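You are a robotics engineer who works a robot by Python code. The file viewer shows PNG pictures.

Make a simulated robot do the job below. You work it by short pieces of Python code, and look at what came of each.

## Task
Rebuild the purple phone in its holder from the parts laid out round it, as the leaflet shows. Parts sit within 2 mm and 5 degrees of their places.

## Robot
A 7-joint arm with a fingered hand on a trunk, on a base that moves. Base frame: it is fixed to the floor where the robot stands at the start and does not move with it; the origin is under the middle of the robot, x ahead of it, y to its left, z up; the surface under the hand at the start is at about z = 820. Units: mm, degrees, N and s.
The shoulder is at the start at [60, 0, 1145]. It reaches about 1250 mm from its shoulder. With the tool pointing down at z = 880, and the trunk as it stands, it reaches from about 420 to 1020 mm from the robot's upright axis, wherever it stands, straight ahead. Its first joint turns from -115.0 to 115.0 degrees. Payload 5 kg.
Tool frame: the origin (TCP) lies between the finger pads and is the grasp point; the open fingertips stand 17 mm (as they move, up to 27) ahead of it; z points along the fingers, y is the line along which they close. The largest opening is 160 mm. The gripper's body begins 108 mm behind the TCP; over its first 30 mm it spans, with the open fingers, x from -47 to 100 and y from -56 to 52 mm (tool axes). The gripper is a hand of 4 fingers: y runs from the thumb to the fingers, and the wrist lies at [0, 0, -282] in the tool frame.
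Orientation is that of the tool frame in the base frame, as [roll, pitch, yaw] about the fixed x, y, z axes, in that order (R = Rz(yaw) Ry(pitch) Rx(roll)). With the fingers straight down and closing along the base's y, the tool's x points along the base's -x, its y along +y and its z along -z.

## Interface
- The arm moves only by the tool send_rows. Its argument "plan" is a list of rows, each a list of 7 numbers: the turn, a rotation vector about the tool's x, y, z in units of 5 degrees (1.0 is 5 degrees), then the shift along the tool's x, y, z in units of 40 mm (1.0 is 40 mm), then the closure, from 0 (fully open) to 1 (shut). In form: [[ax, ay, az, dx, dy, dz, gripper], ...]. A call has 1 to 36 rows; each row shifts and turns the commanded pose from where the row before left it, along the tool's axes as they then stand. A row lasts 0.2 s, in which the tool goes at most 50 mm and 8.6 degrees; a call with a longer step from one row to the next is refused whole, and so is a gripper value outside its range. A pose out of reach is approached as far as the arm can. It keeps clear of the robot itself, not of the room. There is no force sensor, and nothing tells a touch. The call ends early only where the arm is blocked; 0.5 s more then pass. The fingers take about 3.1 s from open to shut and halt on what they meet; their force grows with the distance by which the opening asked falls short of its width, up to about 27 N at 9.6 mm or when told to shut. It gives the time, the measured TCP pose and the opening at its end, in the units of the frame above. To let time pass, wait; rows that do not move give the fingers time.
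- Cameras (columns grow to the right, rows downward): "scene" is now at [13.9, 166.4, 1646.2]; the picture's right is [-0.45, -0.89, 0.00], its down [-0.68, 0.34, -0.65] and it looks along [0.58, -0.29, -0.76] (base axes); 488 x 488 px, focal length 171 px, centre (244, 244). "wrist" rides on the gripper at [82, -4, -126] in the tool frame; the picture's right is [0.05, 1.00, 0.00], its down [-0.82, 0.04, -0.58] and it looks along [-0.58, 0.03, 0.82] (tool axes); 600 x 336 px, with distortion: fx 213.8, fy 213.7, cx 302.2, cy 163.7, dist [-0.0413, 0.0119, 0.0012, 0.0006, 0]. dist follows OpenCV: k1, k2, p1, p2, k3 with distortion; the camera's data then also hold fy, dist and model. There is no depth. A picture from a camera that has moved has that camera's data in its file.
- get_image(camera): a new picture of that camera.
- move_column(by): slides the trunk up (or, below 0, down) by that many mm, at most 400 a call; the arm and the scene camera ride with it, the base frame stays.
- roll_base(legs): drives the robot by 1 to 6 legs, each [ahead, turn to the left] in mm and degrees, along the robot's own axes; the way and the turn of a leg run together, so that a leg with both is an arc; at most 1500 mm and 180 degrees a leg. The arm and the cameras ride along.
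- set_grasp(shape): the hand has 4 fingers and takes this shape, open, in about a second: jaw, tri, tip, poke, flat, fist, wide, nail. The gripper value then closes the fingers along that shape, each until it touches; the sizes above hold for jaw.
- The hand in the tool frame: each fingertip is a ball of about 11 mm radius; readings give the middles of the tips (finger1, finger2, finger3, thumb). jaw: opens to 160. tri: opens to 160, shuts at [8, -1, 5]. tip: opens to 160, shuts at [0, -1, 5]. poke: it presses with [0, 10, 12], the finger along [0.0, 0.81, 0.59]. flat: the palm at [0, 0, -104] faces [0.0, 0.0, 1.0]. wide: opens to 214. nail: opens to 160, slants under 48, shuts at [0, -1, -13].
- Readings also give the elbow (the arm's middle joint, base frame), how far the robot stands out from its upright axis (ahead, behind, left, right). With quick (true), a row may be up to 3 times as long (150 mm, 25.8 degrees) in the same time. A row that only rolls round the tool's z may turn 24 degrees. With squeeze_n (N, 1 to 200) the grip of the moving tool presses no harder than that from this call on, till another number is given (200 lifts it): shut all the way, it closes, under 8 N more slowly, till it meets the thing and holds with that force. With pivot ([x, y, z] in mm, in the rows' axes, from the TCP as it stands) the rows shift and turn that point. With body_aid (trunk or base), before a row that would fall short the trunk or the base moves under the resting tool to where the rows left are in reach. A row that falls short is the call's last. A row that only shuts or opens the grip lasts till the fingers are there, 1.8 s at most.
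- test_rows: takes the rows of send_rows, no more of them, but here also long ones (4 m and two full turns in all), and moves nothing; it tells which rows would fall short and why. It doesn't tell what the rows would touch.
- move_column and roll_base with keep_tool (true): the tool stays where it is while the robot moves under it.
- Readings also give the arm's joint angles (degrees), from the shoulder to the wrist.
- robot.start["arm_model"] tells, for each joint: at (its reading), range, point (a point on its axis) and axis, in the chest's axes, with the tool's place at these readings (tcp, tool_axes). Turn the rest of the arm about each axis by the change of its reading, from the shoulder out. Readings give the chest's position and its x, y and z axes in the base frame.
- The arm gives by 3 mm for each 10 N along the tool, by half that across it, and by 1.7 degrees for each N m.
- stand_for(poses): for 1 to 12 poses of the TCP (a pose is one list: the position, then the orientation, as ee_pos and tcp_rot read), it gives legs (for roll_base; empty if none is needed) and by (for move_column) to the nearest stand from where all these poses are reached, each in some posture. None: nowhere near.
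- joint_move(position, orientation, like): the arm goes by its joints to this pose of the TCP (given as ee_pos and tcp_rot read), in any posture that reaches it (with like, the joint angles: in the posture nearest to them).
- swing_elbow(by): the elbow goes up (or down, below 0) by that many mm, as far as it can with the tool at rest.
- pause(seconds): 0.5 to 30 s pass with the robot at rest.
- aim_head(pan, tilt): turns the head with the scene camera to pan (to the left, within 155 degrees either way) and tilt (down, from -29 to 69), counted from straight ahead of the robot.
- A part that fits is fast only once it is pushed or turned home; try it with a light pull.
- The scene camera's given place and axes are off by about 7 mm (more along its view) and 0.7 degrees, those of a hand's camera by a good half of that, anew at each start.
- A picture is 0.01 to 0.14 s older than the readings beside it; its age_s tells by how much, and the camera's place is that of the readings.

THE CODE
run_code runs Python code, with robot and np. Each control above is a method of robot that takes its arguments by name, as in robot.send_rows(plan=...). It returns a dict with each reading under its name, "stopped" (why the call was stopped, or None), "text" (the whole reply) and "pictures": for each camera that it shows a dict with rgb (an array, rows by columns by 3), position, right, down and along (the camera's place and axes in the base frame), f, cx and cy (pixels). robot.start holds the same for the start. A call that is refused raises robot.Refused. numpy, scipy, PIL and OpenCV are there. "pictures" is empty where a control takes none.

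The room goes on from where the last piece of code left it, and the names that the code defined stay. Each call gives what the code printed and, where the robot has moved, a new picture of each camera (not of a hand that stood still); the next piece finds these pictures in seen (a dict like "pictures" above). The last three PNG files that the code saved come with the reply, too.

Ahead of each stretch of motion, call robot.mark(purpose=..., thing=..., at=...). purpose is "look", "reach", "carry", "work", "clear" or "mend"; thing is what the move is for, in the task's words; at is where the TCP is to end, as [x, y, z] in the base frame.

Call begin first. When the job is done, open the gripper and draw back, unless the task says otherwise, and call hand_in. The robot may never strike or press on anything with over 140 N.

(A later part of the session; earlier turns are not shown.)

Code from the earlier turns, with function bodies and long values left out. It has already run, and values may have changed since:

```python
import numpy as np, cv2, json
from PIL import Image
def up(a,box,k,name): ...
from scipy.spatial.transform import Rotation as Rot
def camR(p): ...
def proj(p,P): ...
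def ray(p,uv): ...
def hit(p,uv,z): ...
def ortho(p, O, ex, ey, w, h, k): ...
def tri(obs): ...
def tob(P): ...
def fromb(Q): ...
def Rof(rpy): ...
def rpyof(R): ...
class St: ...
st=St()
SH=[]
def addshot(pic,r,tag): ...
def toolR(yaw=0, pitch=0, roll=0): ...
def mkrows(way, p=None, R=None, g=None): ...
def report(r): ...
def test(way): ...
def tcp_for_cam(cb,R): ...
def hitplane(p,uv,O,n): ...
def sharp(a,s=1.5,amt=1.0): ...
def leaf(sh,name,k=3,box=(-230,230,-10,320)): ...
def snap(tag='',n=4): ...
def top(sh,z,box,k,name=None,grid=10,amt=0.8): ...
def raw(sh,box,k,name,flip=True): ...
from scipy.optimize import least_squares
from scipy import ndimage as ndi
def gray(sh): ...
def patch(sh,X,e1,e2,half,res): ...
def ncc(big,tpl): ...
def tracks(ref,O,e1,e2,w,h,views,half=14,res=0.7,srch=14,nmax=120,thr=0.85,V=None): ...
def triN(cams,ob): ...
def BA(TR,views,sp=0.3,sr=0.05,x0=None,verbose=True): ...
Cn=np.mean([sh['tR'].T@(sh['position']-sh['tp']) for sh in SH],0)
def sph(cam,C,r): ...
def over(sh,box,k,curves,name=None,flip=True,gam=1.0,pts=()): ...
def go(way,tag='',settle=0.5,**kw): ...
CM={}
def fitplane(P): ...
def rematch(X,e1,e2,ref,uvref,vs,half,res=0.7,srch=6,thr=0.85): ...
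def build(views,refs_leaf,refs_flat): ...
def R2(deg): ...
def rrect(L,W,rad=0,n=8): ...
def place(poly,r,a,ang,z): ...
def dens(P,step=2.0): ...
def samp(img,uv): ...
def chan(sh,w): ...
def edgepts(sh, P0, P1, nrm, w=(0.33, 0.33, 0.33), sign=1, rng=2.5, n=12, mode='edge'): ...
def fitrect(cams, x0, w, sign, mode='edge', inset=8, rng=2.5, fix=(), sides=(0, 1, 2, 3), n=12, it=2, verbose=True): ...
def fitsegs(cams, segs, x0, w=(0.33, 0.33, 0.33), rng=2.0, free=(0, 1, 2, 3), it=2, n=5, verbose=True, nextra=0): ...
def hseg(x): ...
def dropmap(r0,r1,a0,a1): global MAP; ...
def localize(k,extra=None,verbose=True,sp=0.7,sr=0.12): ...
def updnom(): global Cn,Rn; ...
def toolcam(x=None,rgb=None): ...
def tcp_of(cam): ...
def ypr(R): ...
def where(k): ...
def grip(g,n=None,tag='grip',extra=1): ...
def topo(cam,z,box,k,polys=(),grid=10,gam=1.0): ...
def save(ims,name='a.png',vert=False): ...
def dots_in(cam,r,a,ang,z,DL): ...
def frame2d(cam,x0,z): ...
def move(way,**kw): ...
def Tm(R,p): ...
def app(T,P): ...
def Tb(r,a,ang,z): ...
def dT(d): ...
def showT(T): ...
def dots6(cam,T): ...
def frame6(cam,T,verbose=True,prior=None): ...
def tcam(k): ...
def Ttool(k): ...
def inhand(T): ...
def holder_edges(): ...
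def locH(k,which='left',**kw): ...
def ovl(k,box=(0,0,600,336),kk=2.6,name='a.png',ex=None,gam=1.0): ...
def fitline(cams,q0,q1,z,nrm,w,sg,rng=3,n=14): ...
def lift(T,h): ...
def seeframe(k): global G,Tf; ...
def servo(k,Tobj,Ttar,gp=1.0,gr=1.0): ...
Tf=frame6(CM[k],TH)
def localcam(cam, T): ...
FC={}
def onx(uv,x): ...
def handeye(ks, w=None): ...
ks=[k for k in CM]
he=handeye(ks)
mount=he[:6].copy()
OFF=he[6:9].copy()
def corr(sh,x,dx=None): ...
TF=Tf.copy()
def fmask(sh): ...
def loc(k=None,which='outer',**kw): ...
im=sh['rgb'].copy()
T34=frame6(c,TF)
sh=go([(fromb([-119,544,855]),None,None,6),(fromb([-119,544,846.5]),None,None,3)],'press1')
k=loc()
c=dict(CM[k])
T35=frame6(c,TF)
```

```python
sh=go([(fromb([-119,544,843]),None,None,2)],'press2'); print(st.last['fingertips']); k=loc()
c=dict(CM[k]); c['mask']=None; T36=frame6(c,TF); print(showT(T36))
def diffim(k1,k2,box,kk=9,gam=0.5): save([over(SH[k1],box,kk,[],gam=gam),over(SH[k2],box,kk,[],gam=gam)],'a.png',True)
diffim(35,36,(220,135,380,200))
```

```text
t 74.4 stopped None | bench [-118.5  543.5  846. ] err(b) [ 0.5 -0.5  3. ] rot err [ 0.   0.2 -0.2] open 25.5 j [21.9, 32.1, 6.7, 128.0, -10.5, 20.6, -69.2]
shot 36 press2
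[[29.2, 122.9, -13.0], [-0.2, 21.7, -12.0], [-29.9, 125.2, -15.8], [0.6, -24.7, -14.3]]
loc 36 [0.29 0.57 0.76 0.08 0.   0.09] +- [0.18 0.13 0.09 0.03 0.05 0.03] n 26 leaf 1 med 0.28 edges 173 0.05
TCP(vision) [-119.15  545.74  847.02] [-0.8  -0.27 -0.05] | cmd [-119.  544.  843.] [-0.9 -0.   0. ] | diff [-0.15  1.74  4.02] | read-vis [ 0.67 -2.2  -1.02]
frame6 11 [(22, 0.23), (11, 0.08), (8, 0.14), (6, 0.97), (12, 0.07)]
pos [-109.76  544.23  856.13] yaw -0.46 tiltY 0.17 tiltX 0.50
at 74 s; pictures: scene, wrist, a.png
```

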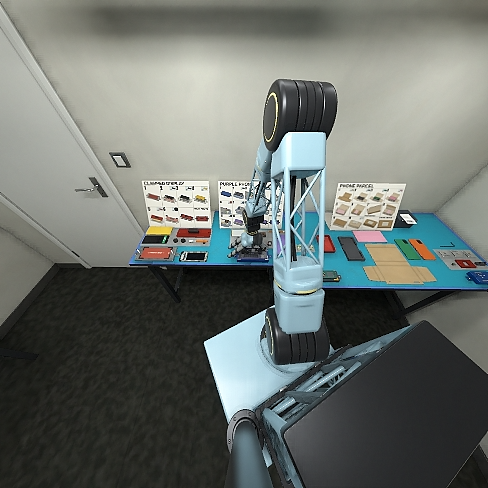

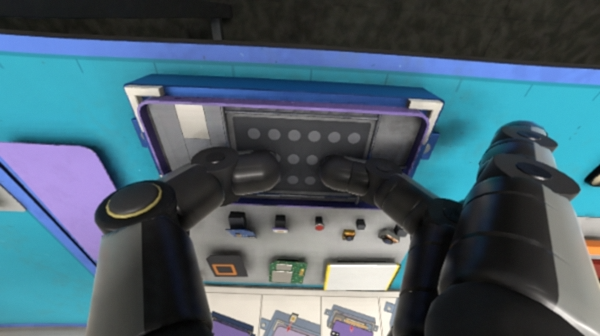

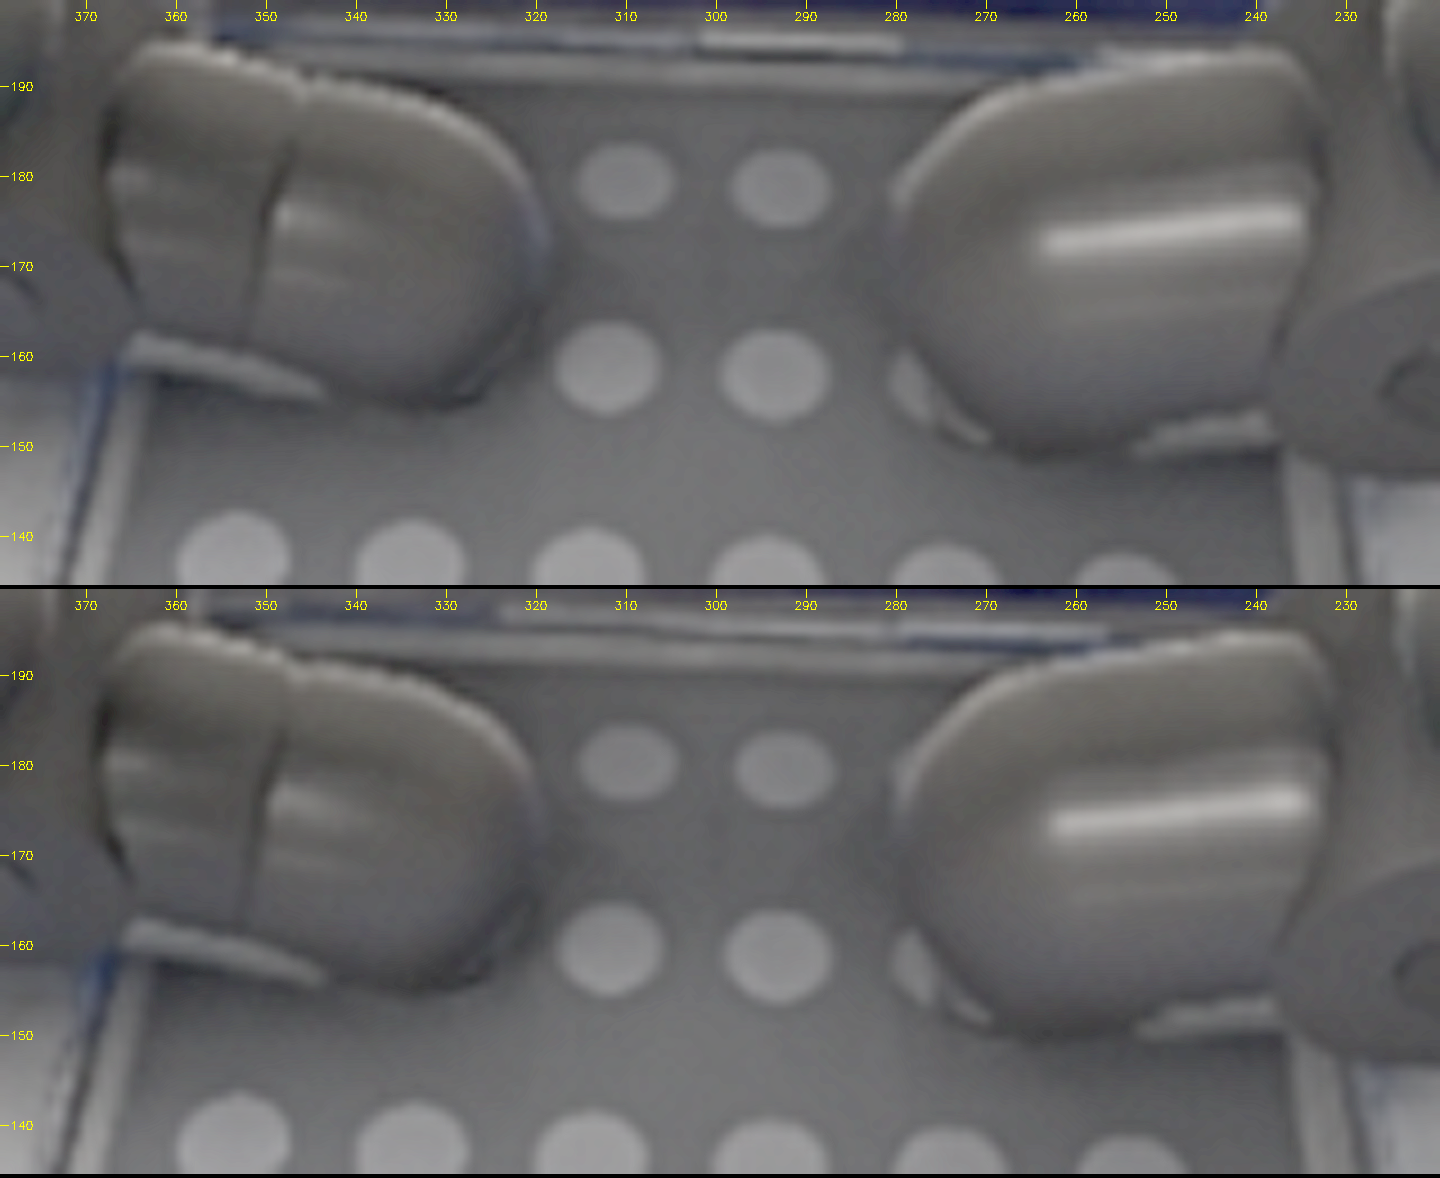

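```python
tc=toolcam()
def onz(uv,z): return hitplane(tc,uv,np.array([0,0,z]),np.array([0,0,1.]))[0].round(1)
print([onz(u,-1.3) for u in([327,155.5],[322.5,162],[320,166],[270,150.3],[275,154.5],[279,160])])
robot.mark(purpose='reach',thing='main board',at=fromb([-109,722,829]).tolist())
sh=go([(fromb([-119,546,864]),None,None,9),(fromb([-88,620,872]),toolR(-1,0,0),0.72,14)],'pockets'); print(st.last['fingertips']); k=loc()
c=dict(CM[k]); c['mask']=None; T37=frame6(c,TF); print(showT(T37)); FC[k]=localcam(CM[k],T37)
save([topo(FC[k],-3.3,(25,86,-42,42),11),topo(FC[k],-5,(-86,-42,-42,42),11)],'a.png')
```

```text
[array([ 4.3, 18.2, -1.3]), array([-1. , 15.8, -1.3]), array([-4.4, 14.5, -1.3]), array([  6.3, -19. ,  -1.3]), array([  3.2, -15.9,  -1.3]), array([ -1. , -13.3,  -1.3])]
t 77.1 stopped None | bench [-86.6 616.2 871.4] err(b) [ 1.4 -3.8 -0.6] rot err [ 0.1  0.2 -0.3] open 46.3 j [27.5, 33.7, 8.6, 118.3, -10.0, 29.0, -74.4]
shot 37 pockets
[[29.2, 122.9, -13.0], [0.0, 34.1, -10.4], [-29.9, 125.2, -15.8], [0.4, -35.6, -13.7]]
loc 37 [ 0.55 -0.35  0.34  0.22 -0.12  0.12] +- [0.2  0.15 0.1  0.04 0.05 0.02] n 44 leaf 7 med 0.19 edges 108 0.15
TCP(vision) [-88.27 618.58 872.03] [-0.86 -0.42 -0.14] | cmd [-88. 620. 872.] [-1. -0.  0.] | diff [-0.27 -1.42  0.03] | read-vis [ 1.72 -2.36 -0.63]
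frame6 12 [(24, 0.09), (8, 0.13), (10, 0.06), (12, 0.13)]
pos [-110.    544.48  856.17] yaw -0.71 tiltY 0.12 tiltX 0.11
at 77 s; pictures: scene, wrist, a.png
```

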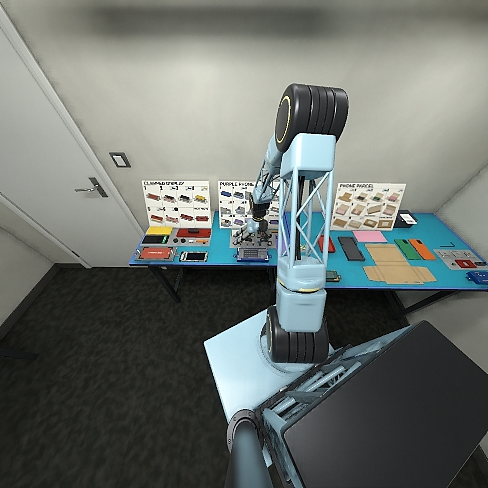

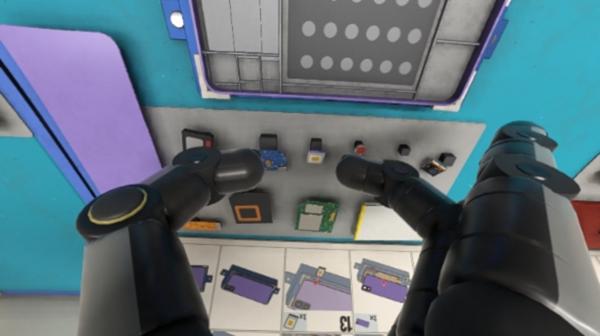

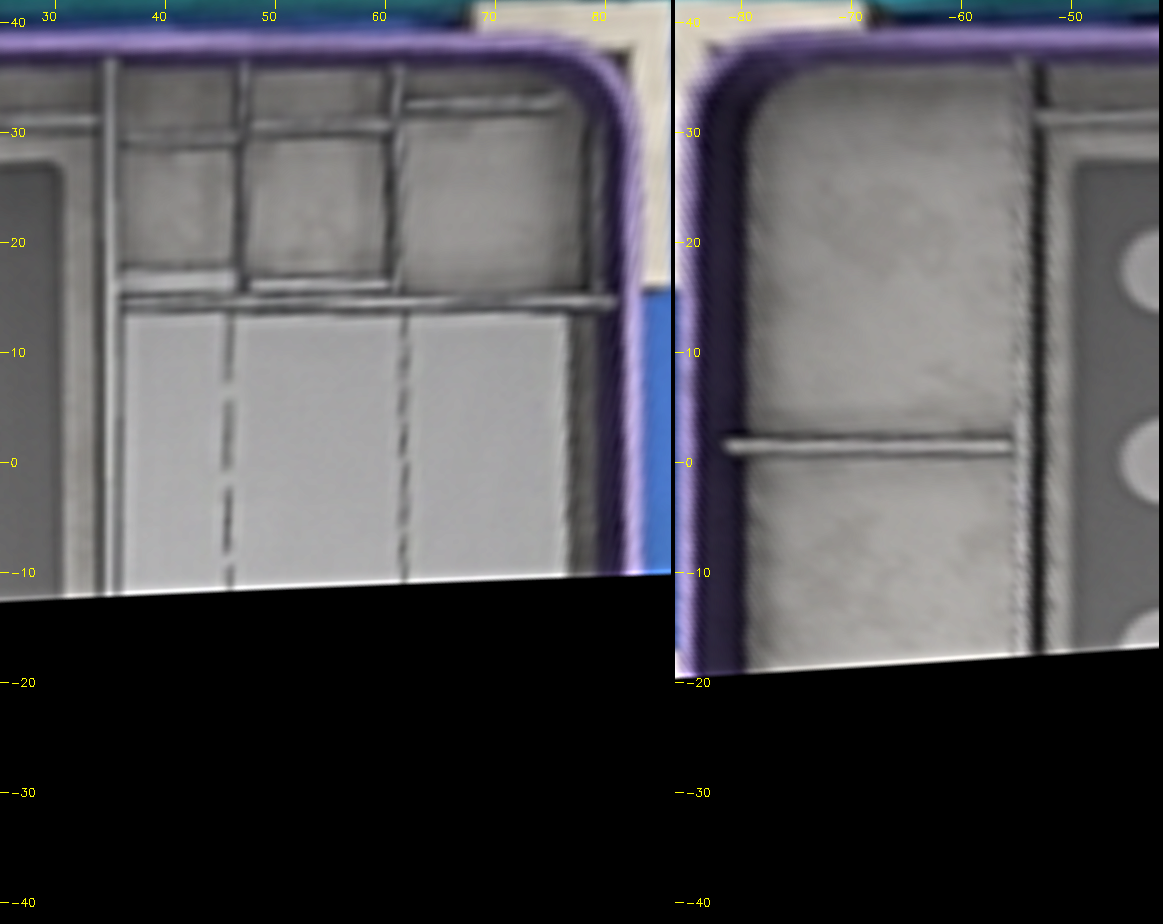

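```python
import matplotlib
matplotlib.use('Agg'); import matplotlib.pyplot as plt
def prof(cam,axis,rng,band,z):
    t=np.arange(rng[0],rng[1],0.1); b=np.linspace(band[0],band[1],9)
    T_,B_=np.meshgrid(t,b); Q=np.stack([T_,B_,np.full_like(T_,z)] if axis==0 else [B_,T_,np.full_like(T_,z)],-1)
    return t,samp(gray(cam),proj(cam,fromb(Q))).mean(0)
fig,ax=plt.subplots(4,1,figsize=(15,11))
for k in (37,10,14,33):
    t,v=prof(FC[k],0,(28,86),(19,27),-3.5); ax[0].plot(t,v/v.mean(),label=f'{k} {tob(FC[k]["position"]).round()}')
    t,v=prof(FC[k],0,(28,86),(-8,8),-3.5); ax[1].plot(t,v/v.mean(),label=str(k))
for k in (37,8,17,33,34):
    t,v=prof(FC[k],0,(-86,-45),(-15,-4),-4.5); ax[2].plot(t,v/v.mean(),label=f'{k} {tob(FC[k]["position"]).round()}')
for k in (37,33,5):
    t,v=prof(FC[k],1,(5,42),(50,58),-3.5); ax[3].plot(t,v/v.mean(),label=f'{k} {tob(FC[k]["position"]).round()}')
for a in ax: a.legend(); a.grid(); a.xaxis.set_major_locator(plt.MultipleLocator(2))
plt.tight_layout(); plt.savefig('a.png',dpi=100); plt.close()
```

```text
Traceback (most recent call last):
  File "code55", line 2, in <module>
    import matplotlib
ModuleNotFoundError: No module named 'matplotlib'
at 77 s; pictures: none, as the robot has not moved
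```

```python
def strip(cam,axis,rng,band,z,k=24,h=44):
    t=rng[0]+(np.arange(int((rng[1]-rng[0])*k))+.5)/k; b=np.linspace(band[0],band[1],9)
    T_,B_=np.meshgrid(t,b); Q=np.stack([T_,B_,np.full_like(T_,z)] if axis==0 else [B_,T_,np.full_like(T_,z)],-1)
    uv=proj(cam,fromb(Q)); v=np.stack([samp(cam['rgb'][...,c].astype(np.float32),uv).mean(0) for c in range(3)],-1)
    v=v+0.8*(v-ndi.gaussian_filter1d(v,k*0.7,axis=0)); v=np.clip(v/np.median(v)*130,0,255).astype(np.uint8)
    im=np.ascontiguousarray(np.repeat(v[None],h,0))
    for x in range(int(np.ceil(rng[0])),int(rng[1])+1):
        px=int((x-rng[0])*k); cv2.line(im,(px,0),(px,7 if x%2==0 else 3),(255,255,0),1)
        if x%2==0: cv2.putText(im,str(x),(px-9,18),0,0.36,(255,255,0),1)
    cv2.putText(im,str(tob(cam['position']).round().astype(int)),(0,h-4),0,0.4,(255,0,0),1)
    return im
save([strip(FC[k],0,(26,86),(19,27),-3.5) for k in (37,10,14,33)]+[strip(FC[k],0,(26,86),(-9,-2),-3.5) for k in (37,34,10,33)]+[strip(FC[k],0,(-88,-28),(-12,-5),-4.5) for k in (37,34,17,8,33)]+[strip(FC[k],1,(-10,45),(50,58),-3.5) for k in (37,33,5)]+[strip(FC[k],1,(-40,20),(-72,-60),-4.5) for k in (37,33,34,5)],'a.png',True)
```

```text
at 77 s; pictures: a.png
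```

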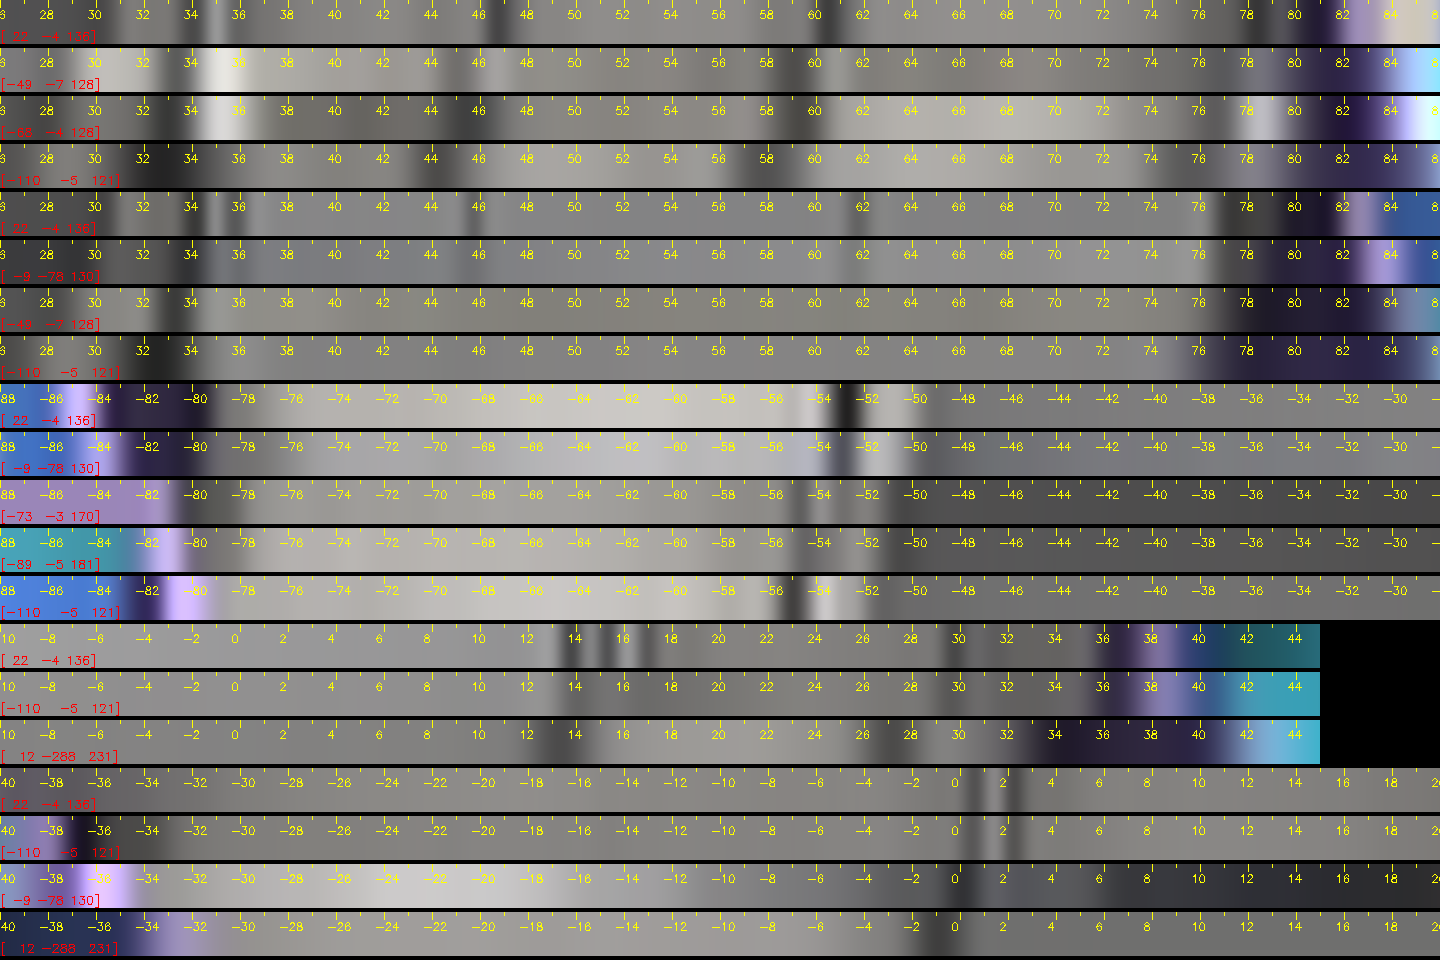

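```python
def polysegs(poly,z,w,sg,inset=1.5,skip=()):
    poly=np.asarray(poly,float); o=[]
    area=0.5*np.sum(poly[:,0]*np.roll(poly[:,1],-1)-poly[:,1]*np.roll(poly[:,0],-1))
    for i,(a,b) in enumerate(zip(poly,np.roll(poly,-1,0))):
        if i in skip: continue
        d=(b-a)/np.linalg.norm(b-a); n=np.array([d[1],-d[0]])*np.sign(area)
        if np.linalg.norm(b-a)<2*inset+1: continue
        o.append((np.r_[a+d*inset,z],np.r_[b-d*inset,z],np.r_[n,0],sg,w))
    return o
def box2(x0,x1,y0,y1): return [[x0,y0],[x1,y0],[x1,y1],[x0,y1]]
def fitT(cams,model,T,sig=(5,5,5,10,10,10),q0=(),qsig=(),rng=1.6,it=3,verbose=True,pitch=4.0,T0=None):
    # model(q)->segs ; prior sig on the local offset from T0
    T0=T if T0 is None else T0
    M=np.linalg.inv(T0)@T; d=np.r_[M[:3,3],np.degrees(Rot.from_matrix(M[:3,:3]).as_rotvec()),q0]; q0=np.array(q0,float)
    for i in range(it):
        Tc=T0@dT(d[:6]); obs=[]
        for ci,c in enumerate(cams):
            for si,(a,b,n,sg,w) in enumerate(model(d[6:])):
                u=edgepts(c,app(Tc,a),app(Tc,b),Tc[:3,:3]@n,w=w,sign=sg,rng=rng if i<it-1 else min(rng,1.2),n=max(2,int(np.linalg.norm(b-a)/pitch)))
                if len(u): obs.append((ci,si,ray(c,u)))
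        def f(d,parts=False):
            Tc=T0@dT(d[:6]); S=model(d[6:]); o=[]
            for ci,si,v in obs:
                a,b,n=S[si][:3]; C=cams[ci]['position']; m=np.cross(app(Tc,a)-C,app(Tc,b)-C); m*=np.sign(m@(Tc[:3,:3]@n))/np.linalg.norm(m); o.append(v@m*214)
            if parts: return o
            ee=np.concatenate(o)/0.25; ee=np.sign(ee)*np.sqrt(2*np.log1p(ee**2/2))
            return np.r_[ee,d[:6]/np.array(sig),(d[6:]-q0)/np.array(qsig)]
        o=least_squares(f,d); d=o.x
    pr=f(d,True); sd=np.sqrt(np.diag(np.linalg.inv(o.jac.T@o.jac)))
    if verbose: print('fitT n',sum(map(len,pr)),'med',np.median(np.abs(np.concatenate(pr))).round(2),'sd',sd[:6].round(2),'q',d[6:].round(2),[(ci,si,round(float(np.median(p)),1)) for (ci,si,v),p in zip(obs,pr)] if verbose>1 else '')
    return (T0@dT(d[:6]),d[6:]) if len(q0) else T0@dT(d[:6])
def wire(cam,T,segs,k=10,pad=12,gam=0.8,extra=(),flip=True):
    cur=[(proj(cam,app(T,np.array([a,b]))),(255,0,255)) for a,b,*_ in segs]+list(extra)
    u=np.vstack([c[0] for c in cur[:len(segs)]]); x0,y0=np.maximum(u.min(0)-pad,0).astype(int); x1,y1=np.minimum(u.max(0)+pad,[600,336]).astype(int)
    return over(cam,(x0,y0,x1,y1),k,cur,gam=gam,flip=flip)
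GR=(-1,1,0); WH=(.33,.33,.33)
def mb(q):
    L,W,h,a0,a1,a2,a3,b0,b1,b2,b3=q
    return polysegs([[-L/2,-W/2],[L/2-7,-W/2],[L/2,-W/2+7],[L/2,W/2],[-L/2,W/2]],0,(1,0,0),1)+polysegs(box2(a0,a1,a2,a3),h,(1,0,0),-1)+polysegs(box2(b0,b1,b2,b3),h,(1,0,0),-1)
qmb=[43.3,48.5,0.8,-6.5,18,-4.7,22,-4.8,13.3,-20,-7]
Tmb,qmb=fitT([CM[5],CM[37],CM[7]],mb,Tb(-109.6,722,-4.2,831.3),sig=(5,5,5,.3,.3,10),q0=qmb,qsig=[1,1,.5]+[1]*8,verbose=2); print(showT(Tmb))
save([wire(CM[k],Tmb,mb(qmb),8) for k in (5,37,7)])
```

```text
fitT n 202 med 0.15 sd [0.06 0.12 0.16 0.23 0.23 0.18] q [ 43.9   49.74   1.56  -6.06  18.21  -4.86  20.98  -4.02  14.04 -19.99  -7.83] [(0, 0, -0.3), (0, 1, -0.0), (0, 2, 0.4), (0, 3, -0.1), (0, 4, 0.2), (0, 5, 0.2), (0, 6, -0.1), (0, 7, 0.2), (0, 8, 0.1), (0, 9, 0.0), (0, 10, -0.1), (0, 11, -0.1), (0, 12, 0.0), (1, 0, 0.6), (1, 1, 0.5), (1, 2, -0.1), (1, 3, 0.1), (1, 4, -0.1), (1, 5, -0.1), (1, 6, 0.0), (1, 7, -0.3), (1, 8, -0.0), (1, 9, 0.1), (1, 10, 0.1), (1, 11, 0.0), (1, 12, -0.0), (2, 0, 0.5), (2, 1, 0.1), (2, 2, -0.2), (2, 3, 0.3), (2, 4, -0.1), (2, 5, -0.2), (2, 6, -0.0), (2, 7, -0.1), (2, 8, 0.0), (2, 9, -0.2), (2, 10, 0.1), (2, 11, 0.1), (2, 12, -0.1)]
pos [-109.77  722.09  830.86] yaw -4.61 tiltY -0.04 tiltX 0.44
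at 77 s; pictures: a.png
```

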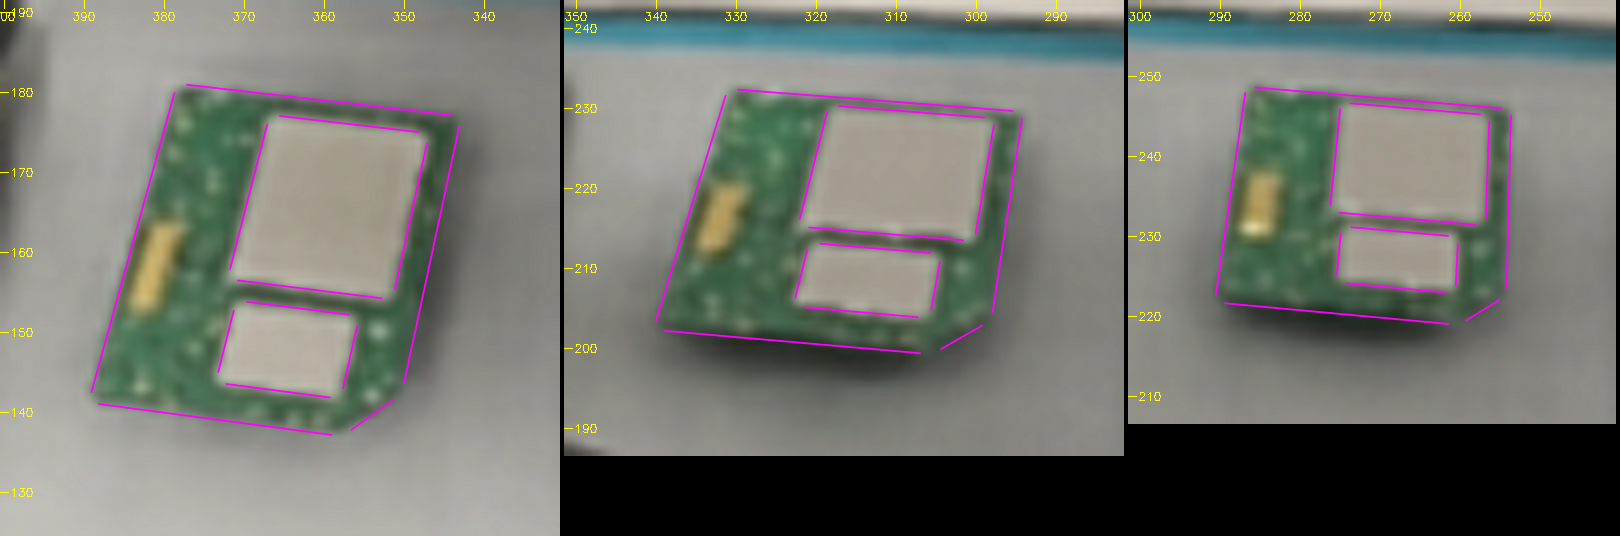

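```python
Rg=toolR(-4.8,0.3,3.5)
sh=go([(fromb([-108.8,722,843]),Rg,0.7375,16)],'mb_hover'); print(st.last['fingertips']); k=loc(which='none')
Tmb2=fitT([CM[k]],mb(qmb) and (lambda q:mb(qmb)),Tmb,sig=(3,3,.3,.3,.3,3)); print(showT(Tmb2))
save([wire(CM[k],Tmb2,mb(qmb),7,pad=60)])
```

```text
t 79.5 stopped None | bench [-106.4  720.1  840.9] err(b) [ 2.4 -1.9 -2.1] rot err [ 0.1   0.22 -0.39] open 40.1 j [28.2, 43.6, 9.4, 102.6, -5.6, 33.6, -75.8]
shot 38 mb_hover
[[28.6, 121.9, -12.5], [0.1, 31.0, -10.6], [-30.6, 123.9, -14.8], [-0.7, -33.9, -13.6]]
loc 38 [-0.42  1.31  0.5   0.29 -0.01  0.26] +- [0.15 0.18 0.1  0.06 0.05 0.03] n 21 leaf 4 med 0.32 edges 31 0.17
TCP(vision) [-107.55  722.21  841.52] [-4.63 -0.28  3.46] | cmd [-108.8  722.   843. ] [-4.8  0.3  3.5] | diff [ 1.25  0.21 -1.48] | read-vis [ 1.17 -2.12 -0.62]
fitT n 65 med 0.28 sd [0.04 0.13 0.2  0.21 0.26 0.19] q [] 
pos [-109.77  722.09  830.86] yaw -4.61 tiltY -0.04 tiltX 0.44
at 79 s; pictures: scene, wrist, a.png
```

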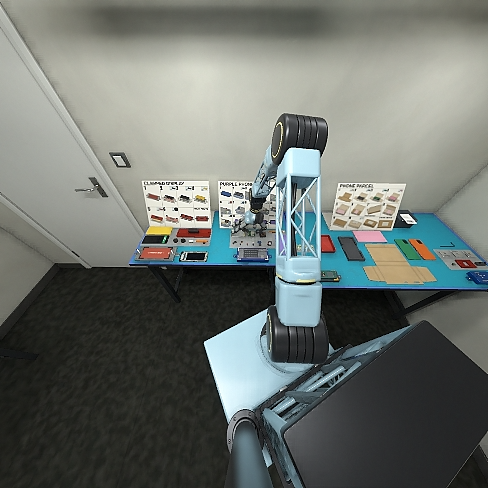

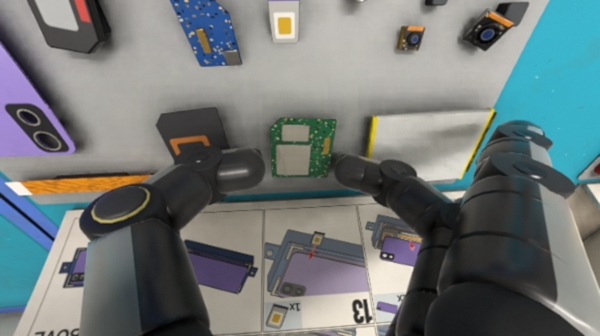

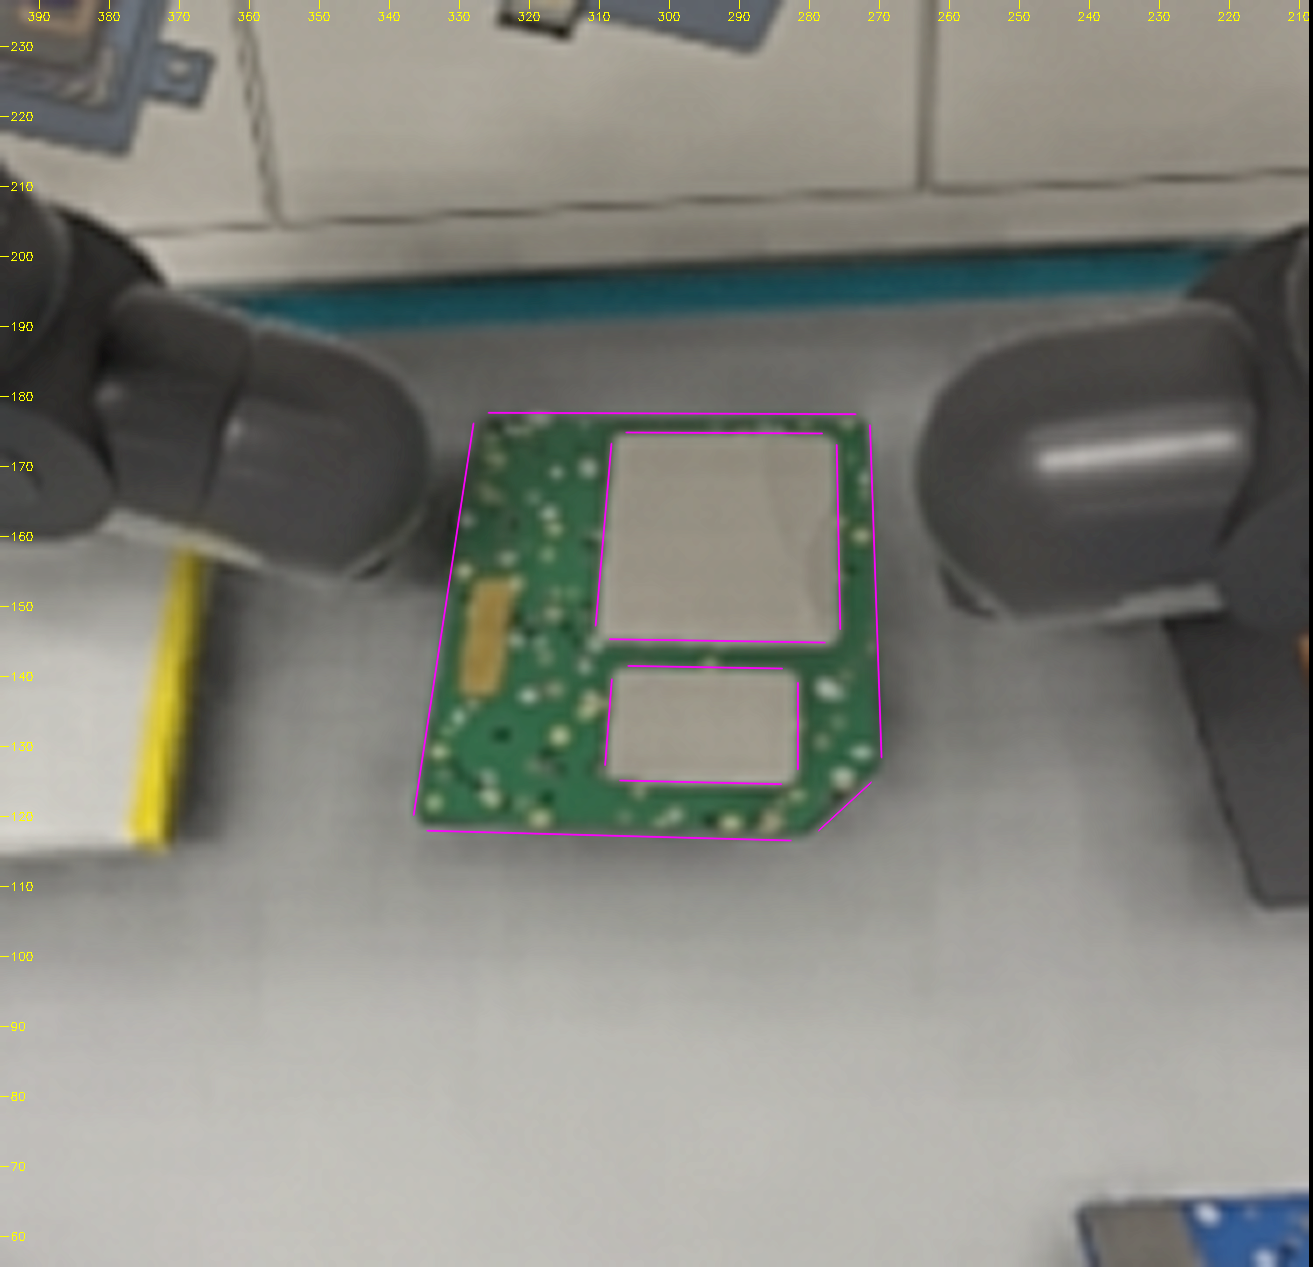

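```python
import scipy.optimize as so
def least_squares(f,x0,**kw):
    x0=np.array(x0,float); o=so.least_squares(lambda y:f(x0+y),np.zeros(len(x0)),diff_step=None,**kw); o.x=o.x+x0; return o
Tmb2=fitT([CM[38]],lambda q:mb(qmb),Tmb,sig=(3,3,.3,.3,.3,3)); print(showT(Tmb2))
def aim(k,pb,R=None,gain=1.0):
    p,Rv=tcp_of(CM[k]); pc=SH[k]['cp']+(fromb(pb)-p)*gain
    return pc,(SH[k]['cR'] if R is None else R@Rv.T@SH[k]['cR'])
p,R=aim(38,[-110.5,722.3,828.0])
sh=go([(p+[0,0,7],None,None,7),(p,None,None,3.5)],'mb_low'); print(st.last['fingertips']); k=loc(which='none')
Tmb2=fitT([CM[k]],lambda q:mb(qmb),Tmb2,sig=(3,3,.3,.3,.3,3)); print(showT(Tmb2))
over(sh,(200,110,400,210),7.5,[],'a.png',gam=0.7);
```

```text
fitT n 65 med 0.18 sd [0.04 0.12 0.2  0.19 0.26 0.17] q [] 
pos [-109.67  722.    830.63] yaw -4.70 tiltY -0.07 tiltX 0.20
t 81.2 stopped None | bench [-109.8  720.4  828.5] err(b) [ 2.  -1.7 -1. ] rot err [ 0.2   0.22 -0.39] open 40.1 j [27.7, 44.8, 9.2, 102.4, -5.8, 32.7, -75.4]
shot 39 mb_low
[[28.6, 121.9, -12.5], [0.1, 31.0, -10.6], [-30.1, 125.3, -15.0], [-0.7, -33.9, -13.6]]
loc 39 [-0.61  0.61 -0.18  0.25  0.01  0.11] +- [0.2  0.22 0.13 0.07 0.07 0.03] n 14 leaf 3 med 0.52 edges 35 0.06
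TCP(vision) [-111.13  721.97  829.05] [-4.63 -0.15  3.45] | cmd [-111.75  722.09  829.48] [-4.8  0.3  3.5] | diff [ 0.63 -0.12 -0.43] | read-vis [ 1.35 -1.56 -0.55]
fitT n 56 med 0.17 sd [0.05 0.13 0.19 0.18 0.25 0.16] q [] 
pos [-109.64  721.7   830.61] yaw -4.77 tiltY -0.12 tiltX 0.23
at 81 s; pictures: scene, wrist, a.png
```

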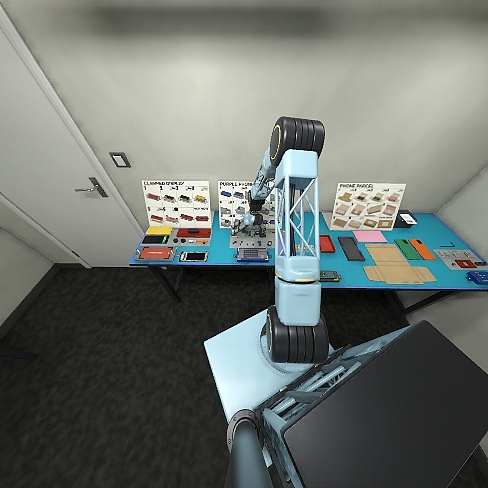

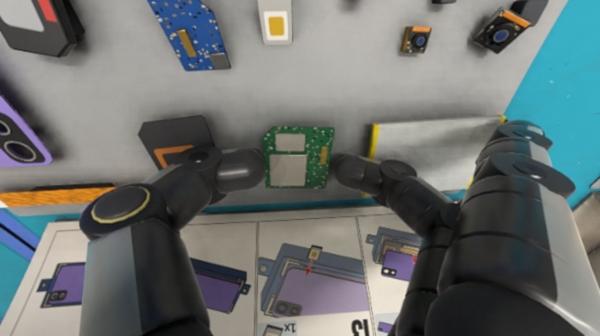

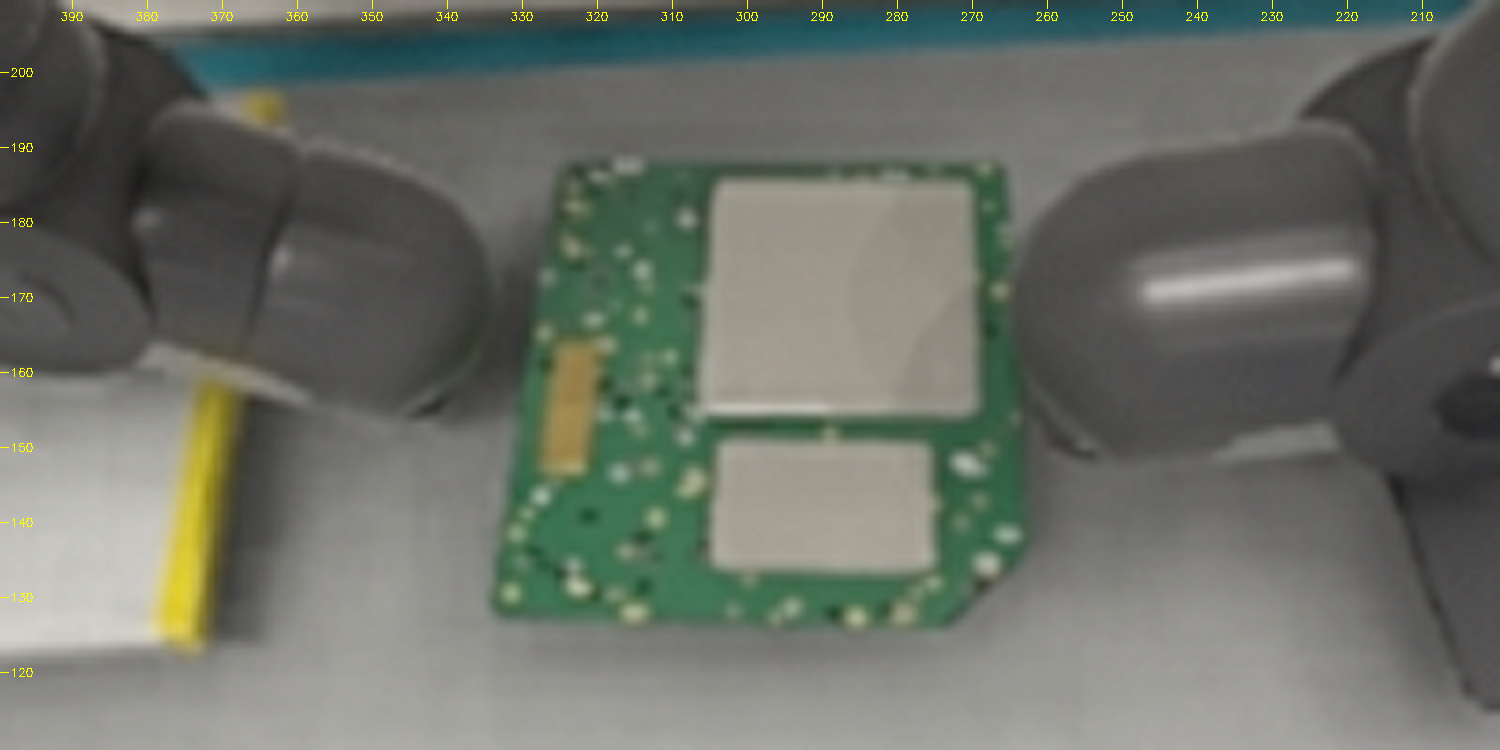

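```python
r=move([(st.p+fromb([1.2,0,-1.9]),None,None,3)]); report(r)
sh=grip(0.84,5,'mb_grip',3); k=loc(which='none')
Tmb2=fitT([CM[k]],lambda q:mb(qmb),Tmb2,sig=(3,3,3,5,5,3),rng=3); print(showT(Tmb2)); Gmb=np.linalg.inv(Ttool(k))@Tmb2; print(inhand(Gmb))
save([over(sh,(200,110,400,210),7.5,[],gam=0.7),wire(CM[k],Tmb2,mb(qmb),5)],'a.png',True)
```

```text
t 81.8 stopped None | bench [-109.4  721.6  826.7] err(b) [ 1.2 -0.5 -0.9] rot err [ 0.3   0.12 -0.29] open 40.0 j [27.5, 44.9, 9.0, 102.3, -5.9, 32.6, -75.2]
t 83.5 stopped None | bench [-110.1  722.5  828.9] err(b) [0.4 0.4 1.3] rot err [-0.7   0.23 -0.39] open 30.4 j [28.6, 44.9, 9.9, 102.3, -5.3, 32.6, -76.2]
tips [[30.1, 113.7, -6.3], [-0.3, 24.4, -11.5], [-29.1, 110.0, -3.0], [0.1, -28.8, -13.6]]
shot 40 mb_grip
loc 40 [0.07 0.79 0.18 0.24 0.   0.11] +- [0.22 0.2  0.12 0.07 0.07 0.03] n 11 leaf 3 med 0.63 edges 32 0.06
TCP(vision) [-111.12  722.27  829.45] [-4.52 -0.22  4.25] | cmd [-110.55  722.09  827.58] [-4.8  0.3  3.5] | diff [-0.57  0.18  1.87] | read-vis [ 0.99  0.19 -0.55]
fitT n 49 med 0.16 sd [0.07 0.23 0.36 0.29 0.52 0.25] q [] 
pos [-111.06  721.68  831.52] yaw -4.75 tiltY 2.66 tiltX -0.06
in tool: pos [ 0.59  0.05 -2.07] ang [-90.22  -1.59   0.18]
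at 83 s; pictures: scene, wrist, a.png
```

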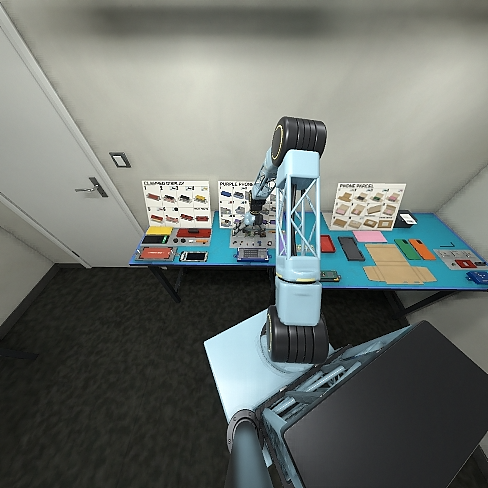

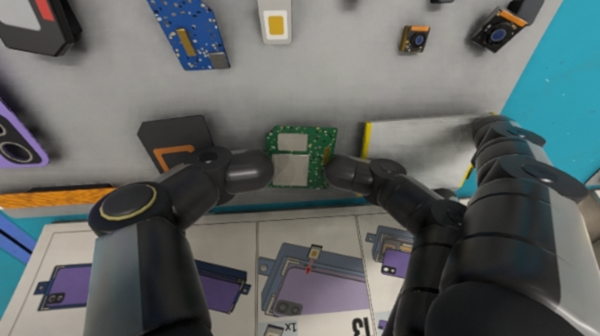

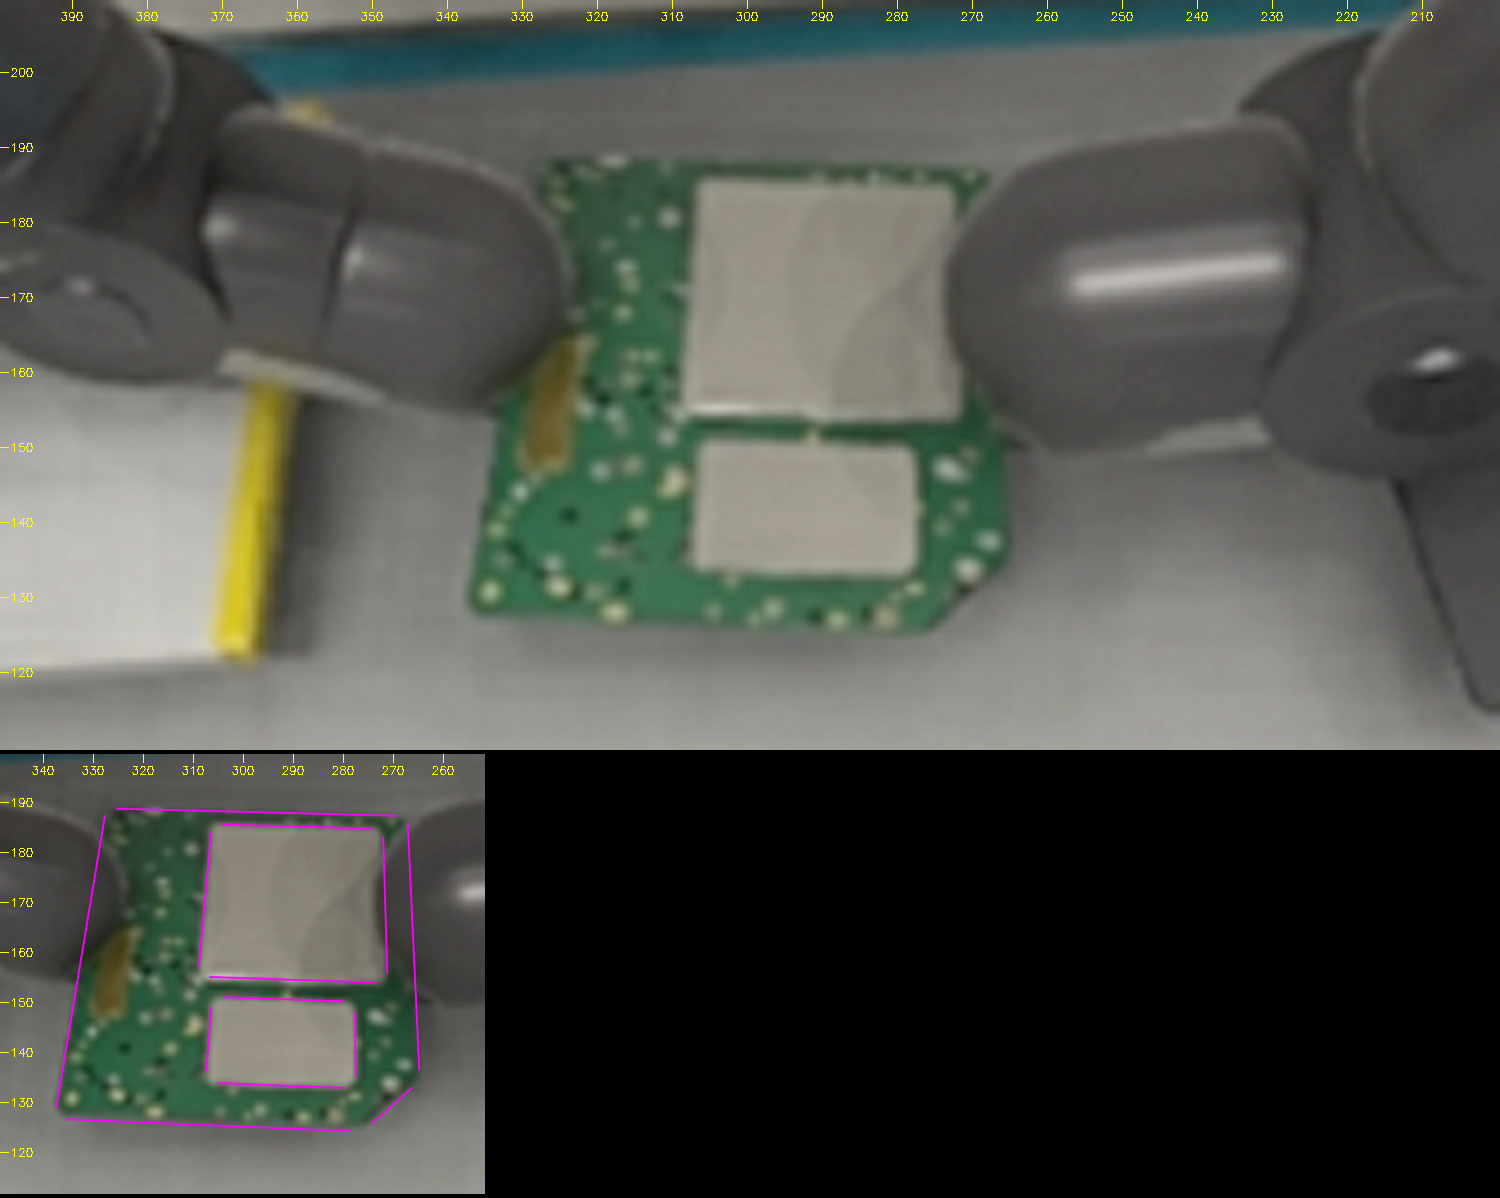

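```python
robot.mark(purpose='carry',thing='main board into the frame',at=fromb([-52,533,857]).tolist())
sh=go([(st.p+[0,0,8],None,None,4),(st.p+[0,0,22],None,None,8)],'mb_lift'); print(st.last['fingertips']); k=loc(which='none')
def tcm(k):
    c=toolcam(None,SH[k]['rgb']); c['mask']=SH[k].get('mask'); return c
Gmb=fitT([tcm(k)],lambda q:mb(qmb),Gmb,sig=(1,1,1,5,5,3),rng=2); print(inhand(Gmb))
save([over(sh,(200,90,520,210),4.7,[],gam=0.7),wire(tcm(k),Gmb,mb(qmb),5)],'a.png',True)
```

```text
t 85.3 stopped None | bench [-109.2  721.8  849.6] err(b) [ 1.3 -0.3  0. ] rot err [ 0.2   0.22 -0.39] open 25.7 j [28.0, 43.0, 9.6, 102.5, -5.6, 34.4, -75.5]
shot 41 mb_lift
[[30.7, 122.2, -13.1], [-0.4, 22.0, -11.7], [-30.3, 122.9, -13.3], [0.5, -25.7, -13.8]]
loc 41 [-1.19 -0.25 -0.58  0.12  0.03  0.11] +- [0.19 0.22 0.09 0.07 0.05 0.03] n 14 leaf 4 med 0.93 edges 35 0.06
TCP(vision) [-110.8   722.24  849.8 ] [-4.58 -0.04  3.51] | cmd [-110.55  722.09  849.58] [-4.8  0.3  3.5] | diff [-0.25  0.15  0.23] | read-vis [ 1.56 -0.45 -0.2 ]
fitT n 44 med 0.33 sd [0.08 0.3  0.46 0.43 0.69 0.34] q [] 
in tool: pos [-1.07  1.32 -1.27] ang [-88.79 -11.02   3.39]
at 85 s; pictures: scene, wrist, a.png
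```

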